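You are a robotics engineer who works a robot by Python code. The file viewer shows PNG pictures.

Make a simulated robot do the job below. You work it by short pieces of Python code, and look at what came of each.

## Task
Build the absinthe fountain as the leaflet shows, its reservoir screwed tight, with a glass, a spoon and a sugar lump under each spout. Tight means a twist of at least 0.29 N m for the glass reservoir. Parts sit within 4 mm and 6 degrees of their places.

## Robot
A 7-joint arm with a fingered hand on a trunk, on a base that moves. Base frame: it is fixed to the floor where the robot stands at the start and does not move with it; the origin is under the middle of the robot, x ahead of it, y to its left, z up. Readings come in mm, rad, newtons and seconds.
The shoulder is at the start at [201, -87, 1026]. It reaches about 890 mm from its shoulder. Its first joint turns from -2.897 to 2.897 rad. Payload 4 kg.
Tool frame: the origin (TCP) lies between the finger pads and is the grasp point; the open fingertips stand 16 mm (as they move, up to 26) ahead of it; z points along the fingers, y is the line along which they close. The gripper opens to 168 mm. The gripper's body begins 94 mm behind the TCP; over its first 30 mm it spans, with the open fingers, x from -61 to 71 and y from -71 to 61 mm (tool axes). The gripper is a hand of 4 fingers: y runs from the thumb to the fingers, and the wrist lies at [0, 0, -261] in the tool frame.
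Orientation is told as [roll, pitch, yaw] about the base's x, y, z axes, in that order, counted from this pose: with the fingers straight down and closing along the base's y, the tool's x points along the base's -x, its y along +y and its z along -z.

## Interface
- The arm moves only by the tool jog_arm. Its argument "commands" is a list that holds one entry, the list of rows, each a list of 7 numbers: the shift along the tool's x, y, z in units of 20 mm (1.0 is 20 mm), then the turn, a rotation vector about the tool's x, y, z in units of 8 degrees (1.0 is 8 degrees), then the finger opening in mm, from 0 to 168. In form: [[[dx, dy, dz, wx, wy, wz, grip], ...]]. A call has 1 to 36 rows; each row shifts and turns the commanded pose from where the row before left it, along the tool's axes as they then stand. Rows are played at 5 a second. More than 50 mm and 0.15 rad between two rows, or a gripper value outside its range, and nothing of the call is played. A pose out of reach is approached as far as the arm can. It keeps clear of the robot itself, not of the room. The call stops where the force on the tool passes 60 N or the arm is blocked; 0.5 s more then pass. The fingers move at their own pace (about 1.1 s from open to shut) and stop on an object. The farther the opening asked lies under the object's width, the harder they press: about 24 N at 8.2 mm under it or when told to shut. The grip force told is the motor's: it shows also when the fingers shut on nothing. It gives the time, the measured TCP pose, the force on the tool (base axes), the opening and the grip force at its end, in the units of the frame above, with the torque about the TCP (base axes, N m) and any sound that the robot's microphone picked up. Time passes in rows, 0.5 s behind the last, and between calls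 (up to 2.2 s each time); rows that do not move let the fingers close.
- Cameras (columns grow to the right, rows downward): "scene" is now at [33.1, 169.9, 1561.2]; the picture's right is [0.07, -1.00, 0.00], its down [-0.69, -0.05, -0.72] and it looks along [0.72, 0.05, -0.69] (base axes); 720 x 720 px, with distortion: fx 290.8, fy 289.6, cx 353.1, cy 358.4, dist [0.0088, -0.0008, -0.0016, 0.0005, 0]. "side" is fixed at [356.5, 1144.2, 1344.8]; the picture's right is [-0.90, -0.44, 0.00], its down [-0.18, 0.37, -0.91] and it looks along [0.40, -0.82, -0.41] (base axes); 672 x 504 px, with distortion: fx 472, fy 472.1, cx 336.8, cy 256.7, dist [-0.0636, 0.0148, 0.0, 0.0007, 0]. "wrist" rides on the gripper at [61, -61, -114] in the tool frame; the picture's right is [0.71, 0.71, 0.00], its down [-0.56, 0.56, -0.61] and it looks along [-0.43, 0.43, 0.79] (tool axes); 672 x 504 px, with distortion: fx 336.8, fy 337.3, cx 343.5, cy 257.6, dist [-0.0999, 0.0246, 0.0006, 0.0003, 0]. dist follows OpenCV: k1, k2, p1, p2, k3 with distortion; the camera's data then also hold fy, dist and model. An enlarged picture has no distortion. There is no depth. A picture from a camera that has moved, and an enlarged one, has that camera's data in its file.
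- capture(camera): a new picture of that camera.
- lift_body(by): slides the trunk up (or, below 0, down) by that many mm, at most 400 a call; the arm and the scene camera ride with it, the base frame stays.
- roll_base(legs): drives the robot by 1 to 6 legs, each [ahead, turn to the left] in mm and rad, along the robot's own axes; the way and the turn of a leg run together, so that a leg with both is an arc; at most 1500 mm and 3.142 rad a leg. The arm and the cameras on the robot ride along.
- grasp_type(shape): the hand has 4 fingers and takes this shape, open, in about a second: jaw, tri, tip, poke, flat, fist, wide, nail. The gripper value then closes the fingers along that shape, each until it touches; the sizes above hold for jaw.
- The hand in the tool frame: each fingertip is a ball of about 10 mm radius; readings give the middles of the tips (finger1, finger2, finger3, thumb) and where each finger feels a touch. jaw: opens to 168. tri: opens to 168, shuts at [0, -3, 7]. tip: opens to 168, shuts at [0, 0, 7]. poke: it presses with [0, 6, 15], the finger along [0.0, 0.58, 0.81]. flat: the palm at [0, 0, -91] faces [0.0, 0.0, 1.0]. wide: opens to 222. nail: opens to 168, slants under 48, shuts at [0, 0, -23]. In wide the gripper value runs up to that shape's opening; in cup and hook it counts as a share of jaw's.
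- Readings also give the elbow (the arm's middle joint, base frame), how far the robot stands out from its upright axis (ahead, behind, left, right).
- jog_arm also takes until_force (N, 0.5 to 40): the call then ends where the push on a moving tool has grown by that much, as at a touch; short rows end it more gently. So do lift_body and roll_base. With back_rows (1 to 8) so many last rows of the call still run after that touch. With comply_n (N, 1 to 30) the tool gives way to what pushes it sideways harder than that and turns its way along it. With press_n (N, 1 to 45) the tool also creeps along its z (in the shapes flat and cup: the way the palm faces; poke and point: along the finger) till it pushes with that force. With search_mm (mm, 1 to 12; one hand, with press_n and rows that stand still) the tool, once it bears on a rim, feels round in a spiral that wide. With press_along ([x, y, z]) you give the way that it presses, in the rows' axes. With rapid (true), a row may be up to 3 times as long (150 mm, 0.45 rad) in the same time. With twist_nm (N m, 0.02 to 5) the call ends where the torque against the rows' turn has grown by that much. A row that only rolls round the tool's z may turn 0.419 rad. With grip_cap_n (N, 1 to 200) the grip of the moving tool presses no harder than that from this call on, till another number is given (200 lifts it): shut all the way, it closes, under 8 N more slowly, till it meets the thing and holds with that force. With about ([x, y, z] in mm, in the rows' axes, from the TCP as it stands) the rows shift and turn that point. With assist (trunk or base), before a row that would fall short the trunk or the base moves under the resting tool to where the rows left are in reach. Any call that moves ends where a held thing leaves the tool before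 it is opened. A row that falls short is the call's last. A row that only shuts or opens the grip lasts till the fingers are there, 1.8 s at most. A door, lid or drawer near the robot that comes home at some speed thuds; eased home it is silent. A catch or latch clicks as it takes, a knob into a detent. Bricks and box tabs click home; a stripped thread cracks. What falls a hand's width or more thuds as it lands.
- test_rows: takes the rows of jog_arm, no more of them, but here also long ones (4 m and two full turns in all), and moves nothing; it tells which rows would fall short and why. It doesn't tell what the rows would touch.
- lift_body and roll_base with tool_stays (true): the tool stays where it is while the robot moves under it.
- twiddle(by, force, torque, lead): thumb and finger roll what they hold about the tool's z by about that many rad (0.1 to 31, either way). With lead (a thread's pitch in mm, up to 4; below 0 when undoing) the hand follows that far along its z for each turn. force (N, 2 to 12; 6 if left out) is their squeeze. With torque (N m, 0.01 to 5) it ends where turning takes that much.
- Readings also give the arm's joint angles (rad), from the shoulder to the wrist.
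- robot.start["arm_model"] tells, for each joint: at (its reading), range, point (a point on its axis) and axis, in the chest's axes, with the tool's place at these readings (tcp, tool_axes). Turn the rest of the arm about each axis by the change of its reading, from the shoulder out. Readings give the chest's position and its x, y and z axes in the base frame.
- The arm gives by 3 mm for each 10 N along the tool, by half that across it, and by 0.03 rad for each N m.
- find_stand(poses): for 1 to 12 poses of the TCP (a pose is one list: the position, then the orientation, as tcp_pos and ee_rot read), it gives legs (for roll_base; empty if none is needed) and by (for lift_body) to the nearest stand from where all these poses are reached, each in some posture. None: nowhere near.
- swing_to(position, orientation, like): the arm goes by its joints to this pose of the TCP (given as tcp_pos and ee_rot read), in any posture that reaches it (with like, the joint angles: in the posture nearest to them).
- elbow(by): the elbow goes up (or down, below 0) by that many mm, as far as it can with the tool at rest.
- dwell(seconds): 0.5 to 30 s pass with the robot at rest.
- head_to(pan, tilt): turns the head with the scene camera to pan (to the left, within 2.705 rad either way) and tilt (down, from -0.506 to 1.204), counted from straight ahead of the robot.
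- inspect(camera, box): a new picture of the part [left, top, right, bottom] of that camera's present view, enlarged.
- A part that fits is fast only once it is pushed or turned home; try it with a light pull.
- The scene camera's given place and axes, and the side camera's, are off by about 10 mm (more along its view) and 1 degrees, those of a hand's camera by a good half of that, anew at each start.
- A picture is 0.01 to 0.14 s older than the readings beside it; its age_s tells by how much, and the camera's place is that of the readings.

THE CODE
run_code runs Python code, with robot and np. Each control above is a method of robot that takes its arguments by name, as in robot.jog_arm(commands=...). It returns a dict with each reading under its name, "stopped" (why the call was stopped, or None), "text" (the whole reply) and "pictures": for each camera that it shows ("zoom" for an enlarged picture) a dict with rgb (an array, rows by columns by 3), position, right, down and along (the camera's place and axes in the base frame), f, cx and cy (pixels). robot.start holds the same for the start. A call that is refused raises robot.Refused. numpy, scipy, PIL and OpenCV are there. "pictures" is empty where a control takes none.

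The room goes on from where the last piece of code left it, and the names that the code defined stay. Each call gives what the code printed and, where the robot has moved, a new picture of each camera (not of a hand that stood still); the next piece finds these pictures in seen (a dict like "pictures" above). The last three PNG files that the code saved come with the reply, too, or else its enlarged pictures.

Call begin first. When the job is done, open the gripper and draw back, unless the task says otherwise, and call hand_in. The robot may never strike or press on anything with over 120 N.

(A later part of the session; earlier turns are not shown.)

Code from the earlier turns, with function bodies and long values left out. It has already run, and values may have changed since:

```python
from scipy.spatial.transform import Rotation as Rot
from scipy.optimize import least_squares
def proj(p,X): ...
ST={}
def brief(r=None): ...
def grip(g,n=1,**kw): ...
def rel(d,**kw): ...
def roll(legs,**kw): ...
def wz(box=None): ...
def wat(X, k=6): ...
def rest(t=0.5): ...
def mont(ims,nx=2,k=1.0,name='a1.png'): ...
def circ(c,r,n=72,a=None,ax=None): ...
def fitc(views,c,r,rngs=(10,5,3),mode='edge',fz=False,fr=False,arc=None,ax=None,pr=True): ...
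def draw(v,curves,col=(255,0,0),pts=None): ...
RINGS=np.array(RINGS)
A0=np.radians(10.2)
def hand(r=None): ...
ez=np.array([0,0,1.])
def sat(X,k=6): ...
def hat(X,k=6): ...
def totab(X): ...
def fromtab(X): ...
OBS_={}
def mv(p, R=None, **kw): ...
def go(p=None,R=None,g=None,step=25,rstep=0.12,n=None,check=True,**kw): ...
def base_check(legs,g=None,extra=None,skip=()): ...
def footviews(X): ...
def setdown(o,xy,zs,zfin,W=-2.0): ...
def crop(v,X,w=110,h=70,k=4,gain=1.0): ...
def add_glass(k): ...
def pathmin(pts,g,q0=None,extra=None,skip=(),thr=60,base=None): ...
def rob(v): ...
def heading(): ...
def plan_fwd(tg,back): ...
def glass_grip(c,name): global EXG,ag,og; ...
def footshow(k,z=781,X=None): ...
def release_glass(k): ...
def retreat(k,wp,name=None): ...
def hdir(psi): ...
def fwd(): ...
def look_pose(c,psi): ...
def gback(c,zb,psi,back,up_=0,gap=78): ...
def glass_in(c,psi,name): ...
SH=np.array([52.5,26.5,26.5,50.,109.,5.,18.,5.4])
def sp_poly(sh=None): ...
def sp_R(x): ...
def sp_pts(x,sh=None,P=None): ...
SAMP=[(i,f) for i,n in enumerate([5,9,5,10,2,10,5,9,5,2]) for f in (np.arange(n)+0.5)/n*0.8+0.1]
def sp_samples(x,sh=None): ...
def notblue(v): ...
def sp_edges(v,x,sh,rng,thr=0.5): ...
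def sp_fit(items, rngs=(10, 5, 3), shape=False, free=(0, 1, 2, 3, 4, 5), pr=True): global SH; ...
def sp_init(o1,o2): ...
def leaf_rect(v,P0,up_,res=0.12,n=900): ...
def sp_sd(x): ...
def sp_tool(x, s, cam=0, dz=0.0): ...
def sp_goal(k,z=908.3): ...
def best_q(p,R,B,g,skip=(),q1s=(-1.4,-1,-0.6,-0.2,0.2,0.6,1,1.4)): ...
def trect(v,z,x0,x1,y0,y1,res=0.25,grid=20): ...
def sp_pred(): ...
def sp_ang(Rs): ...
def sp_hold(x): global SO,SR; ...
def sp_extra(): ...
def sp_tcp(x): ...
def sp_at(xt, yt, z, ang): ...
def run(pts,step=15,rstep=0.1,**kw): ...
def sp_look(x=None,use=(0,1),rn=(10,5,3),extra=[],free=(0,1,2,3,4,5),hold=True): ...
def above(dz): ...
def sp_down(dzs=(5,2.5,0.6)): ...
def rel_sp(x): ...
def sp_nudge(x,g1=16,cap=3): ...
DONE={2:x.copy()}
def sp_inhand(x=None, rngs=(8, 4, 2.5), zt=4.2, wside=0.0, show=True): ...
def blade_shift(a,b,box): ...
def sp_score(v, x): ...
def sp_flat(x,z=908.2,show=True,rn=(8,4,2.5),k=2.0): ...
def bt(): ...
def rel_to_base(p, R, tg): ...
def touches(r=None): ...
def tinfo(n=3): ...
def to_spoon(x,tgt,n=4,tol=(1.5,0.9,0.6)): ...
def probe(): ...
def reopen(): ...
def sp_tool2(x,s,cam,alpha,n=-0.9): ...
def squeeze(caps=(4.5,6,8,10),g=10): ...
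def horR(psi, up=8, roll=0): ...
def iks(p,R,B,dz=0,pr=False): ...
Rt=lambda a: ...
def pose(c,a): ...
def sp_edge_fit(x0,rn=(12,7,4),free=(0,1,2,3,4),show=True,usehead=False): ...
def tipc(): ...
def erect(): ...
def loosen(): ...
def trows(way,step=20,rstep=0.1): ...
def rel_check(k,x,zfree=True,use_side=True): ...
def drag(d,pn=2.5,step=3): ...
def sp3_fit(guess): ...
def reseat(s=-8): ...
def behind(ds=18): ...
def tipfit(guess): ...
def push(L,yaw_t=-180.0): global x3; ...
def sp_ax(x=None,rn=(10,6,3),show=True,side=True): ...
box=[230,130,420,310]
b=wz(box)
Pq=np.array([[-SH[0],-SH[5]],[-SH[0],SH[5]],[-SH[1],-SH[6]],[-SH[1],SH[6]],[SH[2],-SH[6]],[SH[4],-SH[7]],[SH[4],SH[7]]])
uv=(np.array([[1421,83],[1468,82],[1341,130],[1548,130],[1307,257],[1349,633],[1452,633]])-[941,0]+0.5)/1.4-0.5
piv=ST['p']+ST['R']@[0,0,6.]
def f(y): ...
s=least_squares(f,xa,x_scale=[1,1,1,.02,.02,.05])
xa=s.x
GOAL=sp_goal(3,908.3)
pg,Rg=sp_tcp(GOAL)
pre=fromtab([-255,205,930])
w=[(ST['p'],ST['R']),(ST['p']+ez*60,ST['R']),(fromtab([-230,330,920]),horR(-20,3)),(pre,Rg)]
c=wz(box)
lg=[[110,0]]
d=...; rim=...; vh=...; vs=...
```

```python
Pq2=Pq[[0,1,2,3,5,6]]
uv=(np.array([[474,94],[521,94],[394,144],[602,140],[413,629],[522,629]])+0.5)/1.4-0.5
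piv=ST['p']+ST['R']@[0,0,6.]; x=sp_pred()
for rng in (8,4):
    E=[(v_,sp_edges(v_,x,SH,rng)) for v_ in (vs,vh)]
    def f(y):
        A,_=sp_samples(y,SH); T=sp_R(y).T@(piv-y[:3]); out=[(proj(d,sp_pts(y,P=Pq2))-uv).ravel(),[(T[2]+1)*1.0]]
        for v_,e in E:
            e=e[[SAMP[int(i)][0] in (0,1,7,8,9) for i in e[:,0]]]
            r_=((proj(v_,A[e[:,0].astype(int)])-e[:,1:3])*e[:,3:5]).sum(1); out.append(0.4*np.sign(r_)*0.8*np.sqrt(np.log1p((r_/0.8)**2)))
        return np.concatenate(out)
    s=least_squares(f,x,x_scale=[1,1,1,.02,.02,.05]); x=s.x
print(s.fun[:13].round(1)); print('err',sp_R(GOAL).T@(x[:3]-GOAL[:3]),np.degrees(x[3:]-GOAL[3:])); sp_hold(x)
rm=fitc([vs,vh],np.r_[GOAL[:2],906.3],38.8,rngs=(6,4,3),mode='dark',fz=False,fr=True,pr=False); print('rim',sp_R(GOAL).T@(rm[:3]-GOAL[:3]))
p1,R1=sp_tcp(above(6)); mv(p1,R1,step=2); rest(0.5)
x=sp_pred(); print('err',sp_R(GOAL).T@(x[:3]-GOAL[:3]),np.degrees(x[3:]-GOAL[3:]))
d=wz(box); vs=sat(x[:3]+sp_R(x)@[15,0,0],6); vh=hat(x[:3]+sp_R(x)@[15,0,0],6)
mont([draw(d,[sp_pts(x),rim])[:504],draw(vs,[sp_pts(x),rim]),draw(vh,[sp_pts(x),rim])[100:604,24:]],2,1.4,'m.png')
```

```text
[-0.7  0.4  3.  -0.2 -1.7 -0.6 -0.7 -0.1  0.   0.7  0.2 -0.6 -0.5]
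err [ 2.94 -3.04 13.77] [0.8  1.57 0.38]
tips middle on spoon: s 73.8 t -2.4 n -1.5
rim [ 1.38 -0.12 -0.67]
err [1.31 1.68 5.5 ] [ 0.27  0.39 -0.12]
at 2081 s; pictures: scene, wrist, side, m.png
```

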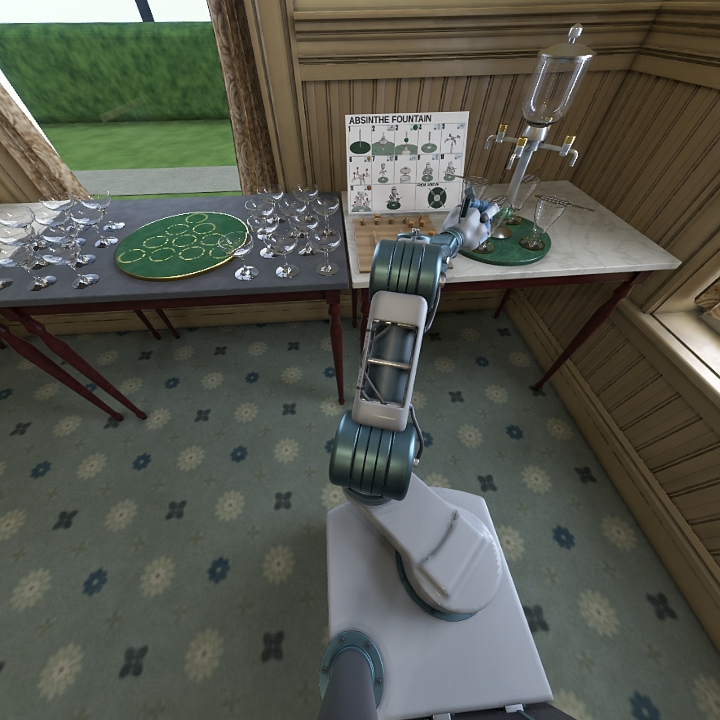

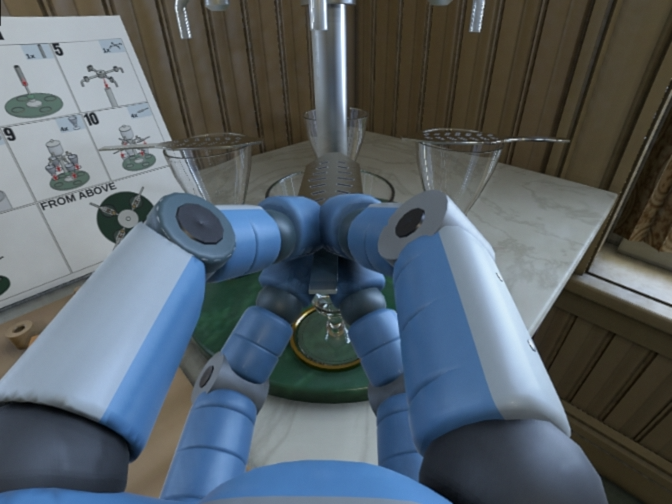

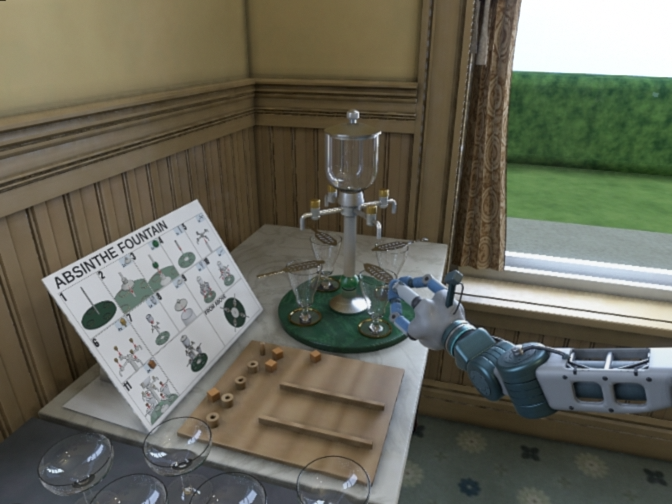

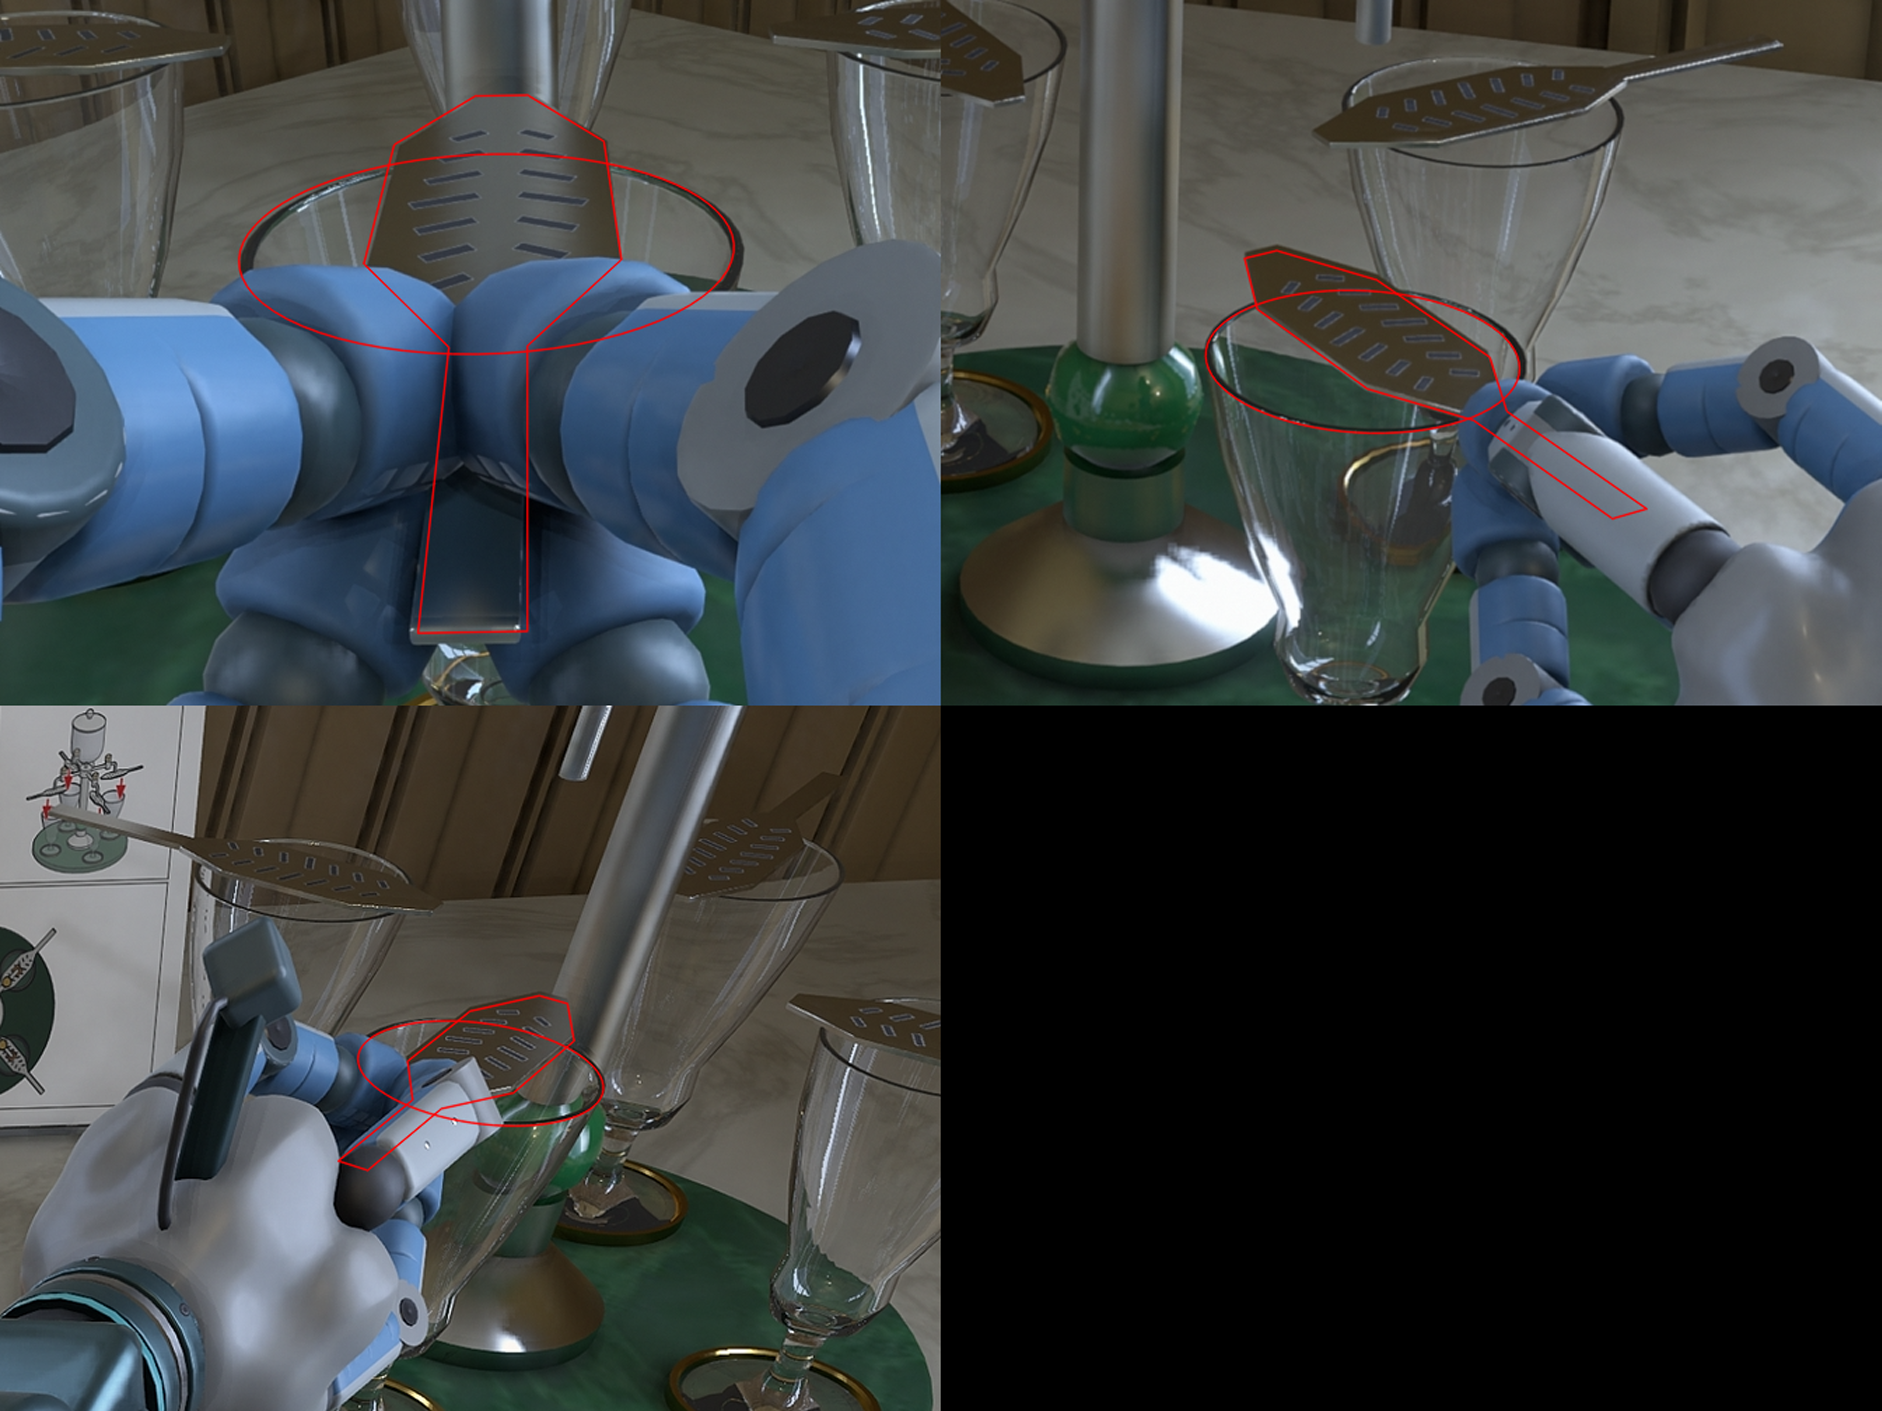

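```python
GN=sp_goal(3,908.3); GOAL=GN.copy(); GOAL[:3]+=sp_R(GN)@[3.0,0.6,0]
sp_down((3,1.2,0.0)); hand()
x=sp_pred(); print('err',sp_R(GN).T@(x[:3]-GN[:3]),np.degrees(x[3:]-GN[3:]))
def view3(x):
    d=wz(box); vs=sat(x[:3]+sp_R(x)@[15,0,0],6); vh=hat(x[:3]+sp_R(x)@[15,0,0],6)
    mont([draw(d,[sp_pts(x),rim])[:504],draw(vs,[sp_pts(x),rim]),draw(vh,[sp_pts(x),rim])[100:604,24:]],2,1.4,'m.png'); return d,vs,vh
d,vs,vh=view3(x)
```

```text
3 err [ 0.77 -1.86  2.7 ] [ 0.27  0.39 -0.12] F [-1.   0.4  0.4] M [ 0.01 -0.01 -0.02]
1.2 err [-0.23  1.24  0.3 ] [ 0.27  0.39 -0.12] F [-0.5 -0.5  0. ] M [0.03 0.   0.01]
0.0 err [0.87 0.04 1.  ] [ 0.27  0.39 -0.12] F [-0.8 -0.9 -0.6] M [-0.04  0.01  0.01]
w 1.7 gf 16.6 tips [[10.6, 0.5, 7.0], [-0.2, 10.2, 5.2], [-10.0, -0.1, 6.4], [-1.2, -8.8, 5.7]] touch ['touch: [[6.3, 0.9, 5.1], [2.1, 6.1, 5.3], [-4.4, 2.0, 6.1], [1.7, -4.1, 5.8]]']
err [2.31 0.07 1.  ] [ 0.27  0.39 -0.12]
at 2085 s; pictures: scene, wrist, side, m.png
```

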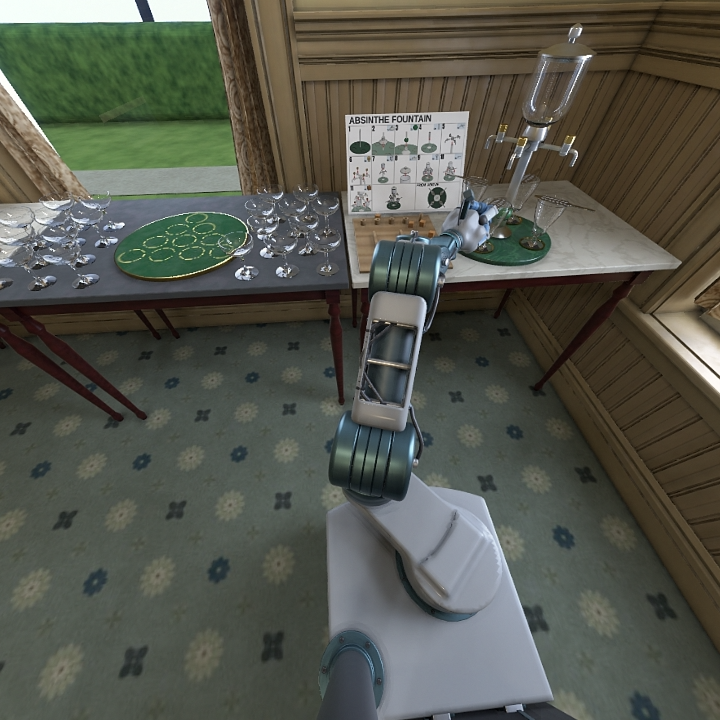

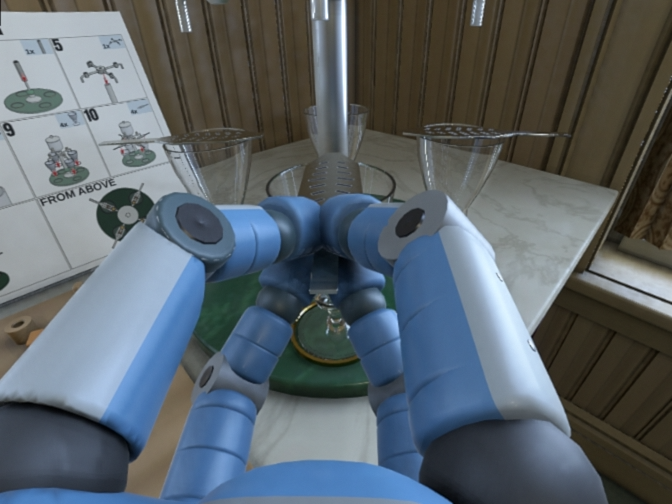

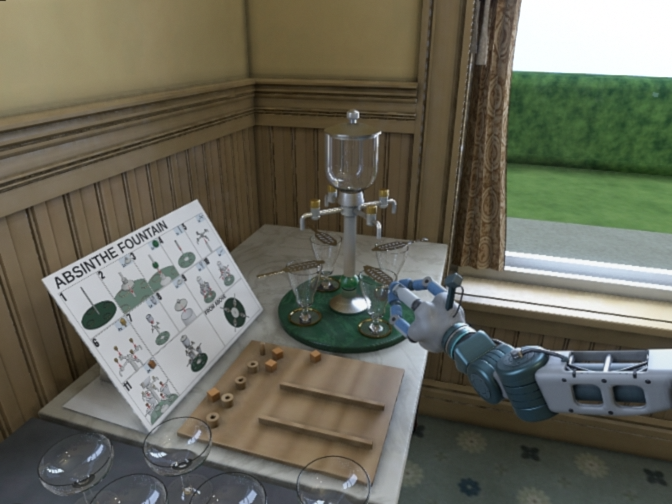

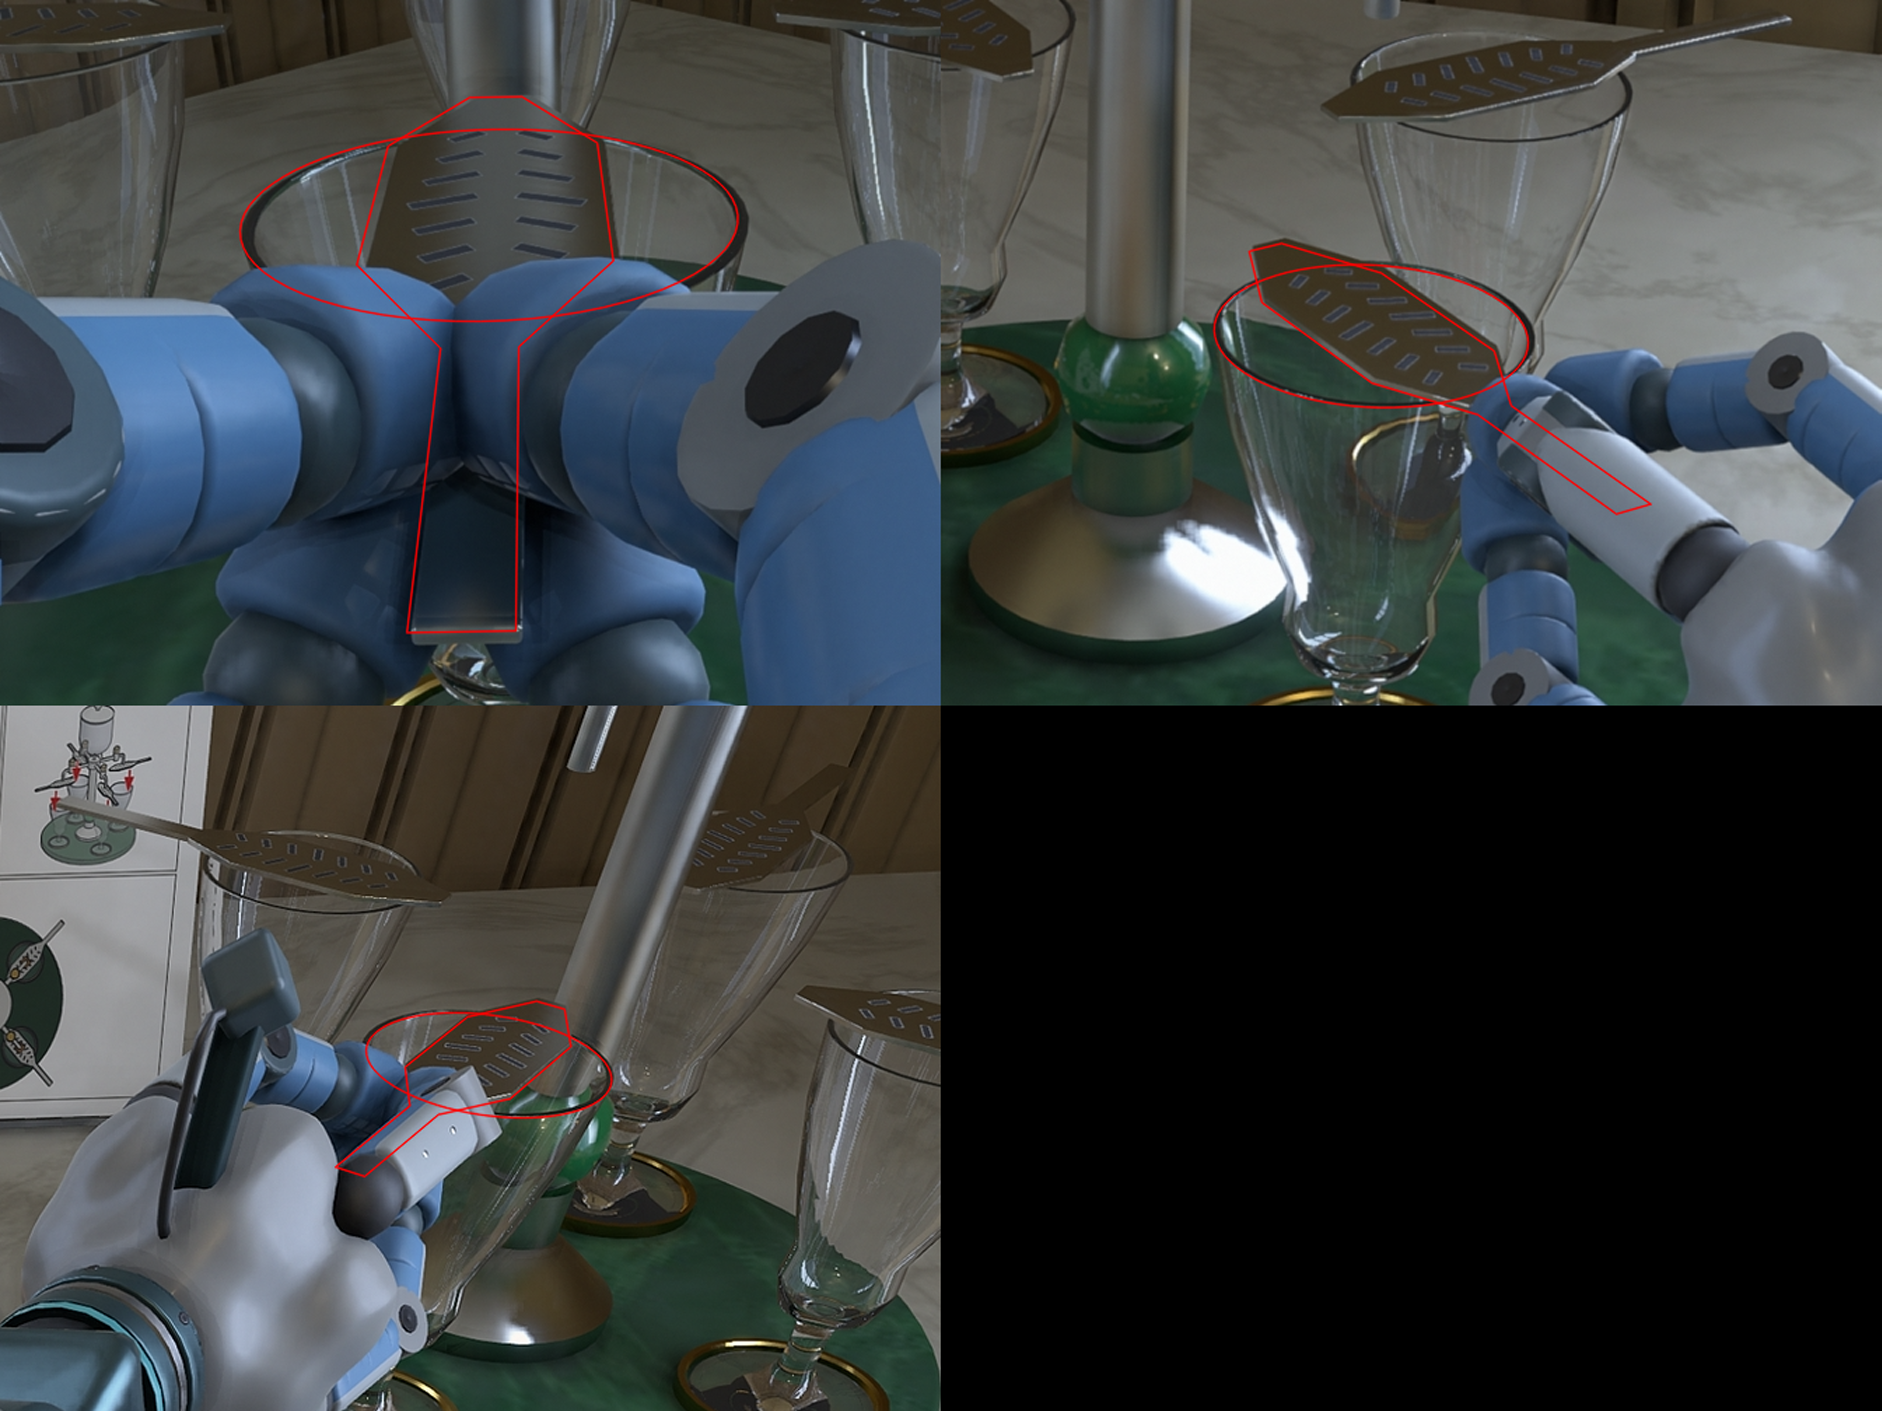

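```python
rel(-ez*0.5,step=1,check=False)
for c_ in (10,4,1.5):
    grip(0,3,grip_cap_n=c_); hand()
brief()
d,vs,vh=view3(x)
```

```text
w 1.6 gf 6.9 tips [[11.2, -0.2, 7.4], [-0.2, 10.2, 5.2], [-10.2, 0.3, 7.0], [0.4, -9.8, 6.6]] touch ['touch: [[6.3, 1.5, 6.8], [2.8, 6.0, 7.4], [-4.1, 2.2, 7.2], -]']
w 1.7 gf 2.9 tips [[12.5, -0.5, 6.8], [0.2, 11.9, 6.8], [-10.4, -0.2, 7.0], [0.4, -9.8, 6.6]] touch ['touch: [[6.2, -0.5, 7.6], [2.0, 6.7, 8.0], -, -]']
w 0.9 gf 1.8 tips [[11.9, 0.2, 8.4], [-0.4, 12.9, 7.3], [-10.4, -0.2, 7.0], [0.4, -9.8, 6.6]] touch ['touch: [[6.1, 0.4, 7.3], [0.6, 5.4, 7.4], -, -]']
t 2089.4 tcp [600.1 362.  907.5] rot [-1.641, 0.768, 0.895] F [ 0.   0.1 -1. ] M [-0.03, 0.02, 0.0] w 0.9 gf 1.8 q [-0.71, 1.03, 0.73, 1.42, 0.59, -0.56, 2.68]
at 2089 s; pictures: scene, wrist, side, m.png
```

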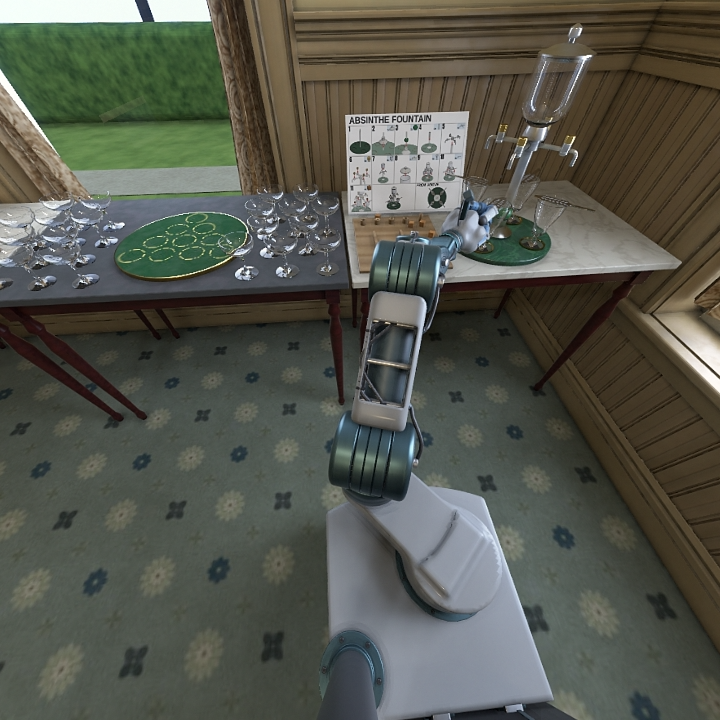

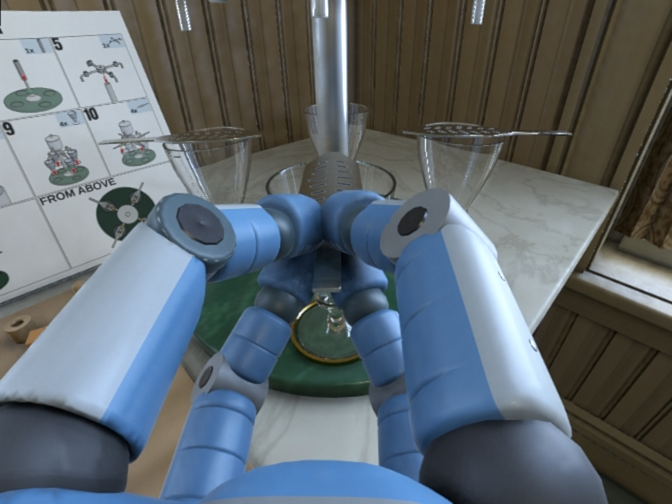

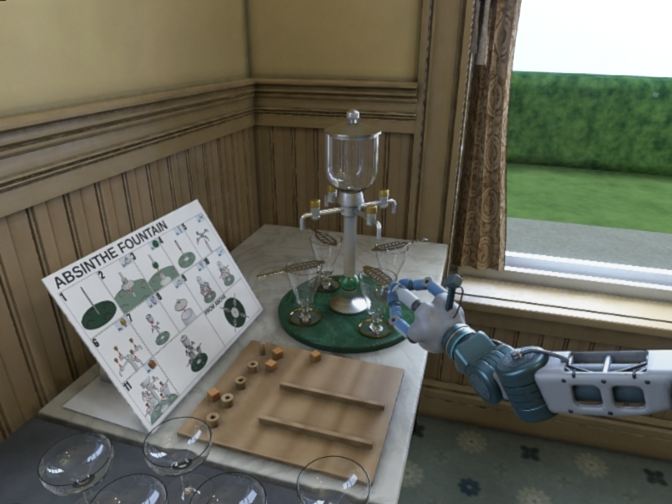

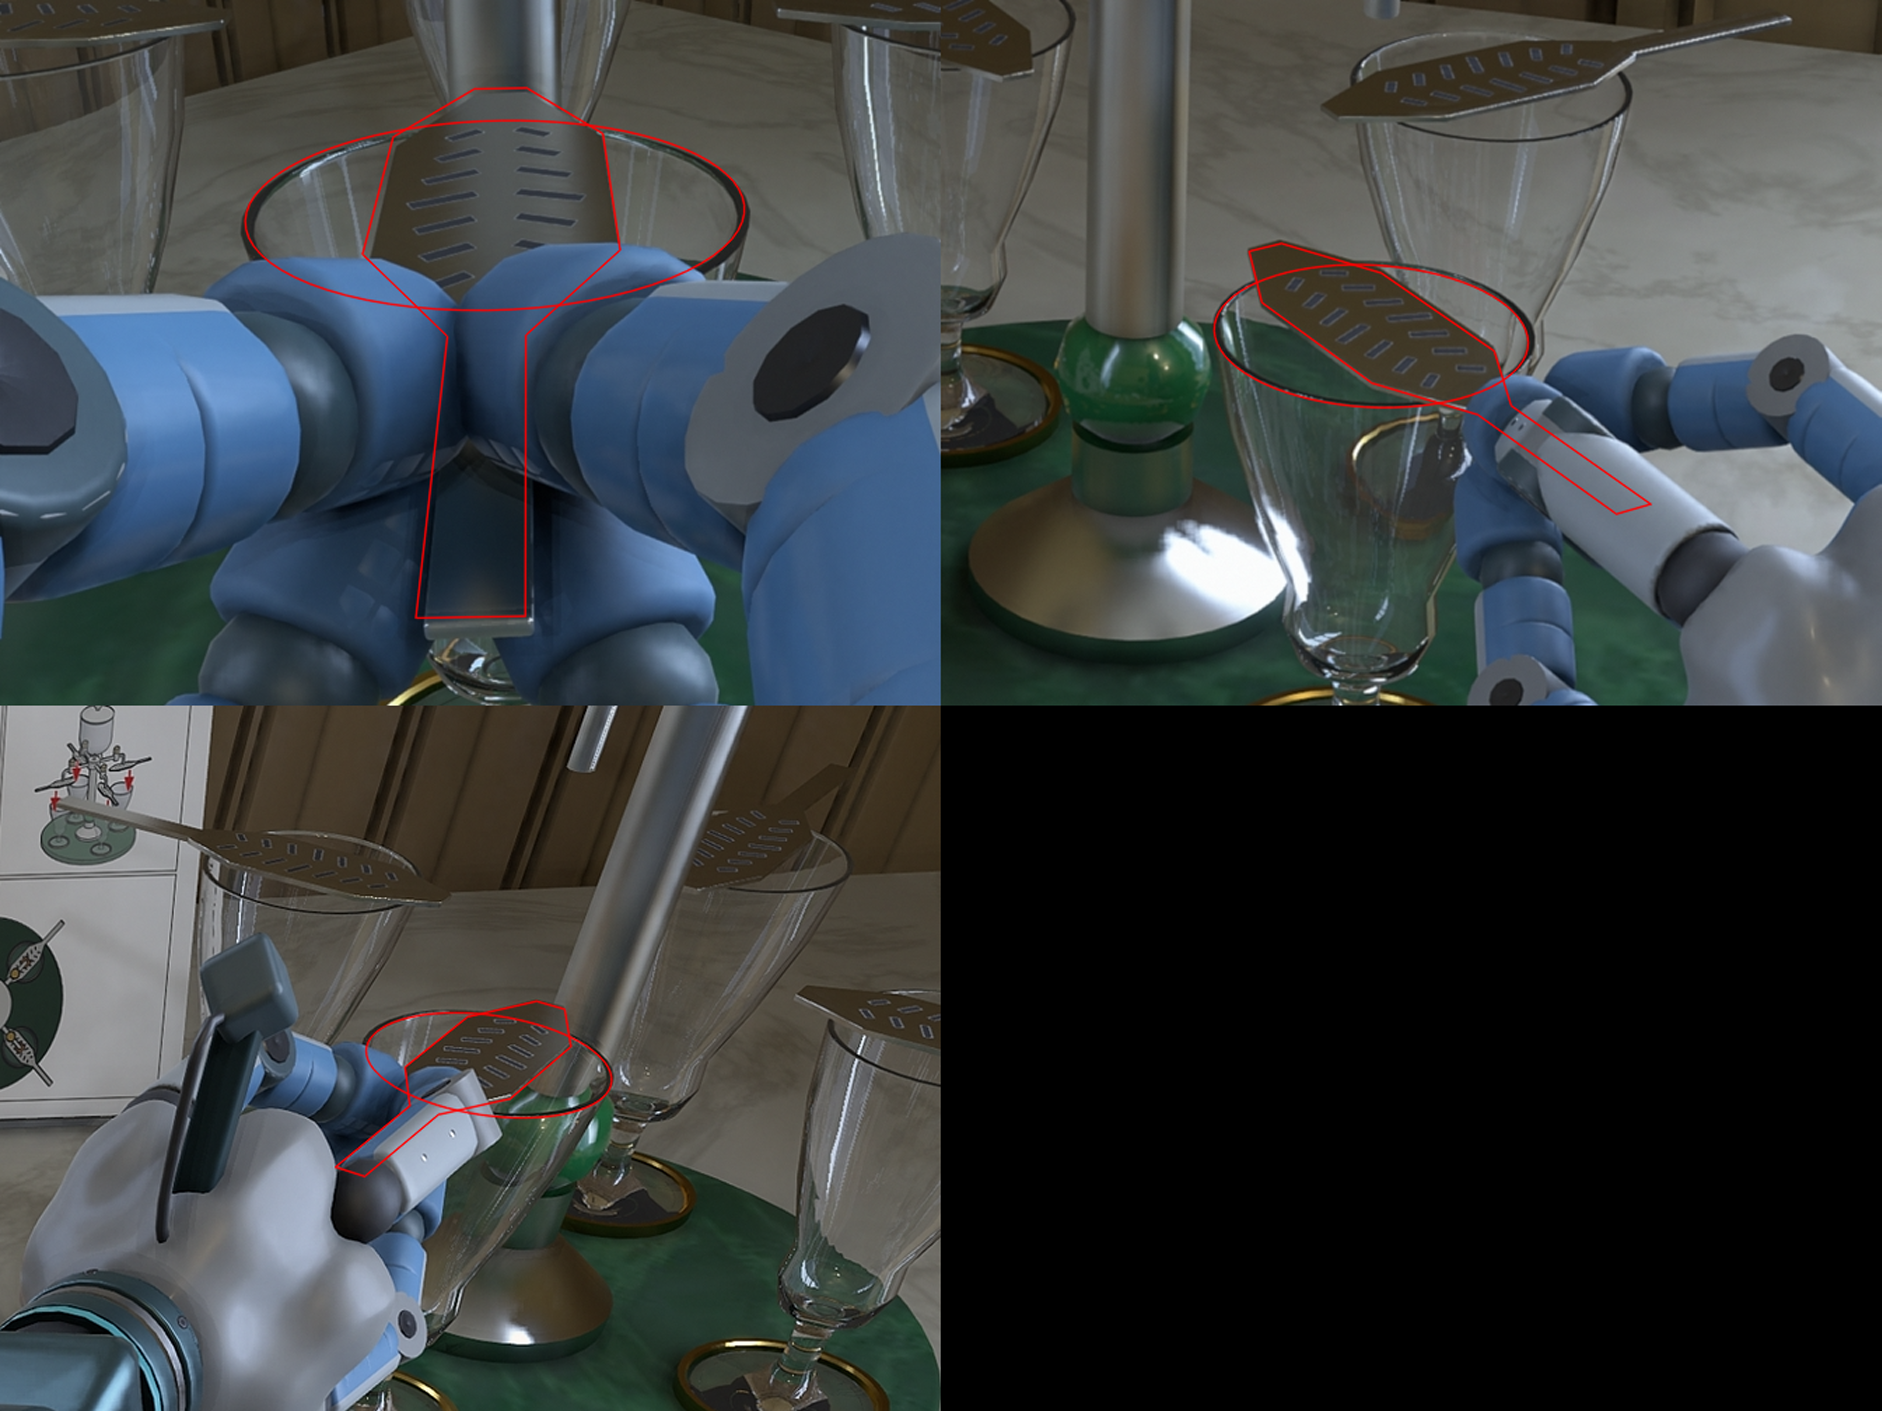

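```python
grip(6,2); grip(14,2); grip(26,2); grip(36,2); hand()
rel(hdir(135)*60,step=6,check=False); rest(0.5)
GOAL=GN.copy()
xs=x.copy(); xs[2]=908.3; xs[4:]=0
xf,rm,rg=rel_check(3,xs)
xw=sp_flat(xf,show=False,k=2.5)
```

```text
w 36.1 gf 0.1 tips [[26.6, 0.6, 7.3], [0.0, 27.0, 7.2], [-27.6, 0.2, 7.3], [0.7, -27.7, 5.6]] touch []
spoon-nominal [1.8 0.7 1.3] yaw 1.9 | rim-nominal [ 1.6 -0.2  1.4] | ring-nominal [-1.5 -2.7  0. ]
score 22.5 spoon err radial 3.2 tang 2.1 yaw 1.7 tips at [132.68  -6.14  -2.18]
at 2096 s; pictures: scene, wrist, side, m.png
```

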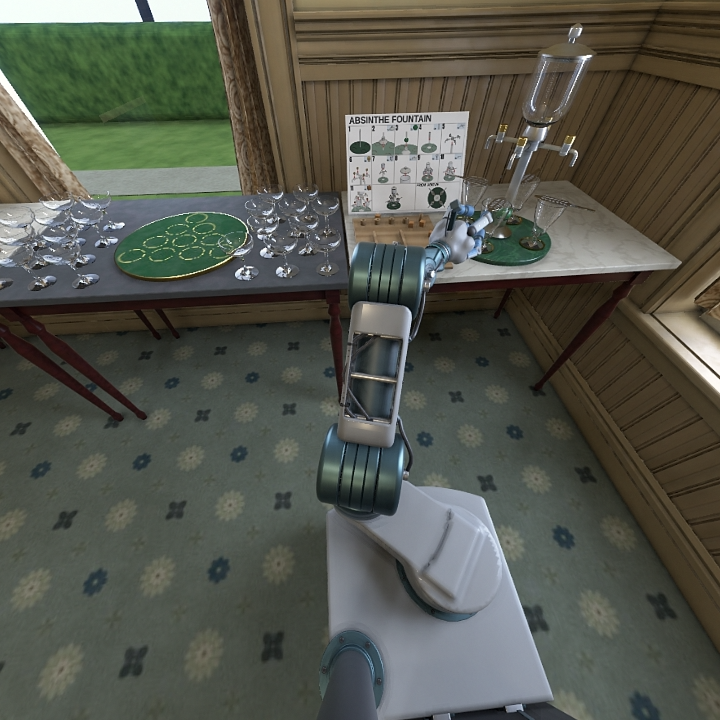

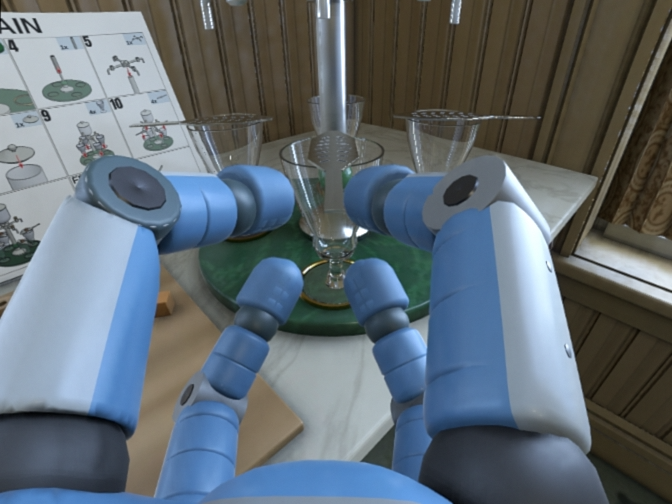

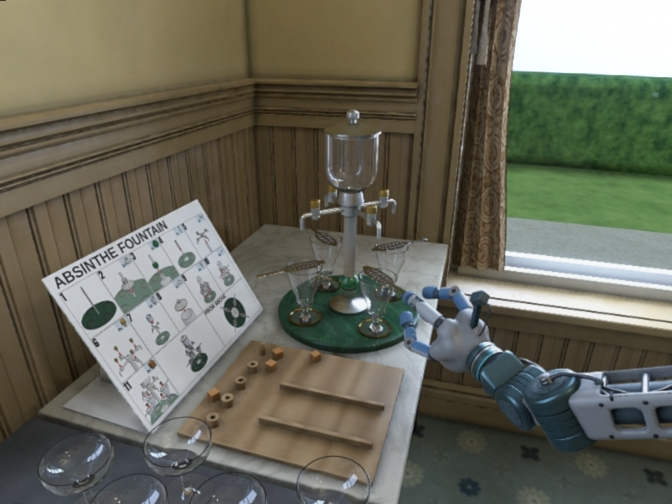

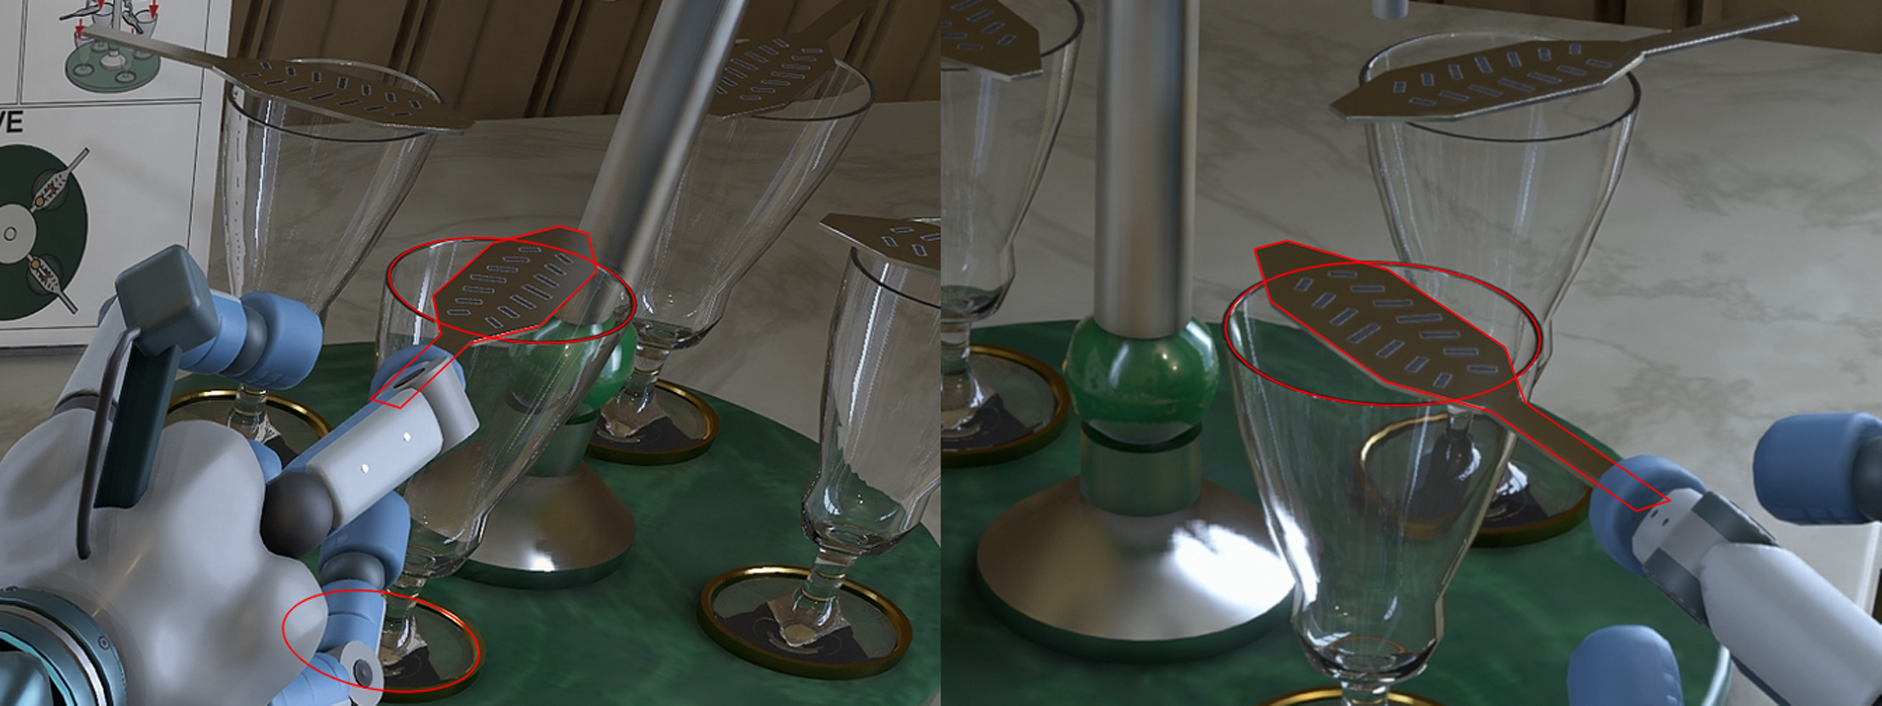

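```python
DONE[3]=xf.copy()
OBS_['S3']=(lambda x_: (lambda X: sp_sd(X,x_)))(xf.copy()) if False else None
del OBS_['S3']; OBS_.pop('sp3',None)
rel(hdir(135)*15,step=8,check=False); rel(ez*70,step=12); grip(90,3); rest(0.6); brief()
def wcheck(k,x,show=True,kk=(2.6,3.5)):
    Gk=sp_goal(k); Rk=sp_R(Gk).T
    v=wat(Gk[:3]+sp_R(Gk)@[15,0,0],kk[0]); vr=wat(RINGS[k][:3],kk[1])
    x=np.array(x,float); x[2]=908.2; x[4:]=0
    xf=sp_fit([([v],x)],(10,5,2.5),free=(0,1,3),pr=False)[0]
    rm=fitc([v],np.r_[Gk[:2],906.3],38.8,rngs=(10,6,3),mode='dark',fz=True,fr=True,pr=False)
    rg=fitc([vr],RINGS[k][:3],35.2,rngs=(10,5,3),mode='gold',fz=True,fr=True,pr=False)
    print(k,'spoon',(Rk@(xf[:3]-Gk[:3]))[:2].round(1),'yaw %.1f'%np.degrees(xf[3]-Gk[3]),'rim',(Rk@(rm[:3]-Gk[:3]))[:2].round(1),'ring',(Rk@(rg[:3]-np.r_[Gk[:2],RINGS[k][2]]))[:2].round(1))
    if show: mont([draw(v,[sp_pts(xf),circ(rm[:3],38.8)]),draw(vr,[circ(rg[:3],35.2)])],2,1.4,'m.png')
    return xf,rm,rg
_=wcheck(3,xf)
```

```text
t 2100.0 tcp [539.3 403.1 977.6] rot [-1.644, 0.768, 0.894] F [-0.2  0.1  0.1] M [0.03, 0.01, 0.04] w 89.5 gf 0.0 q [-0.87, 1.12, 0.46, 1.61, 0.63, -0.47, 2.66] 
3 spoon [0.3 2.5] yaw 1.4 rim [-0.2  1.4] ring [-1.3  0.3]
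at 2100 s; pictures: scene, wrist, side, m.png
```

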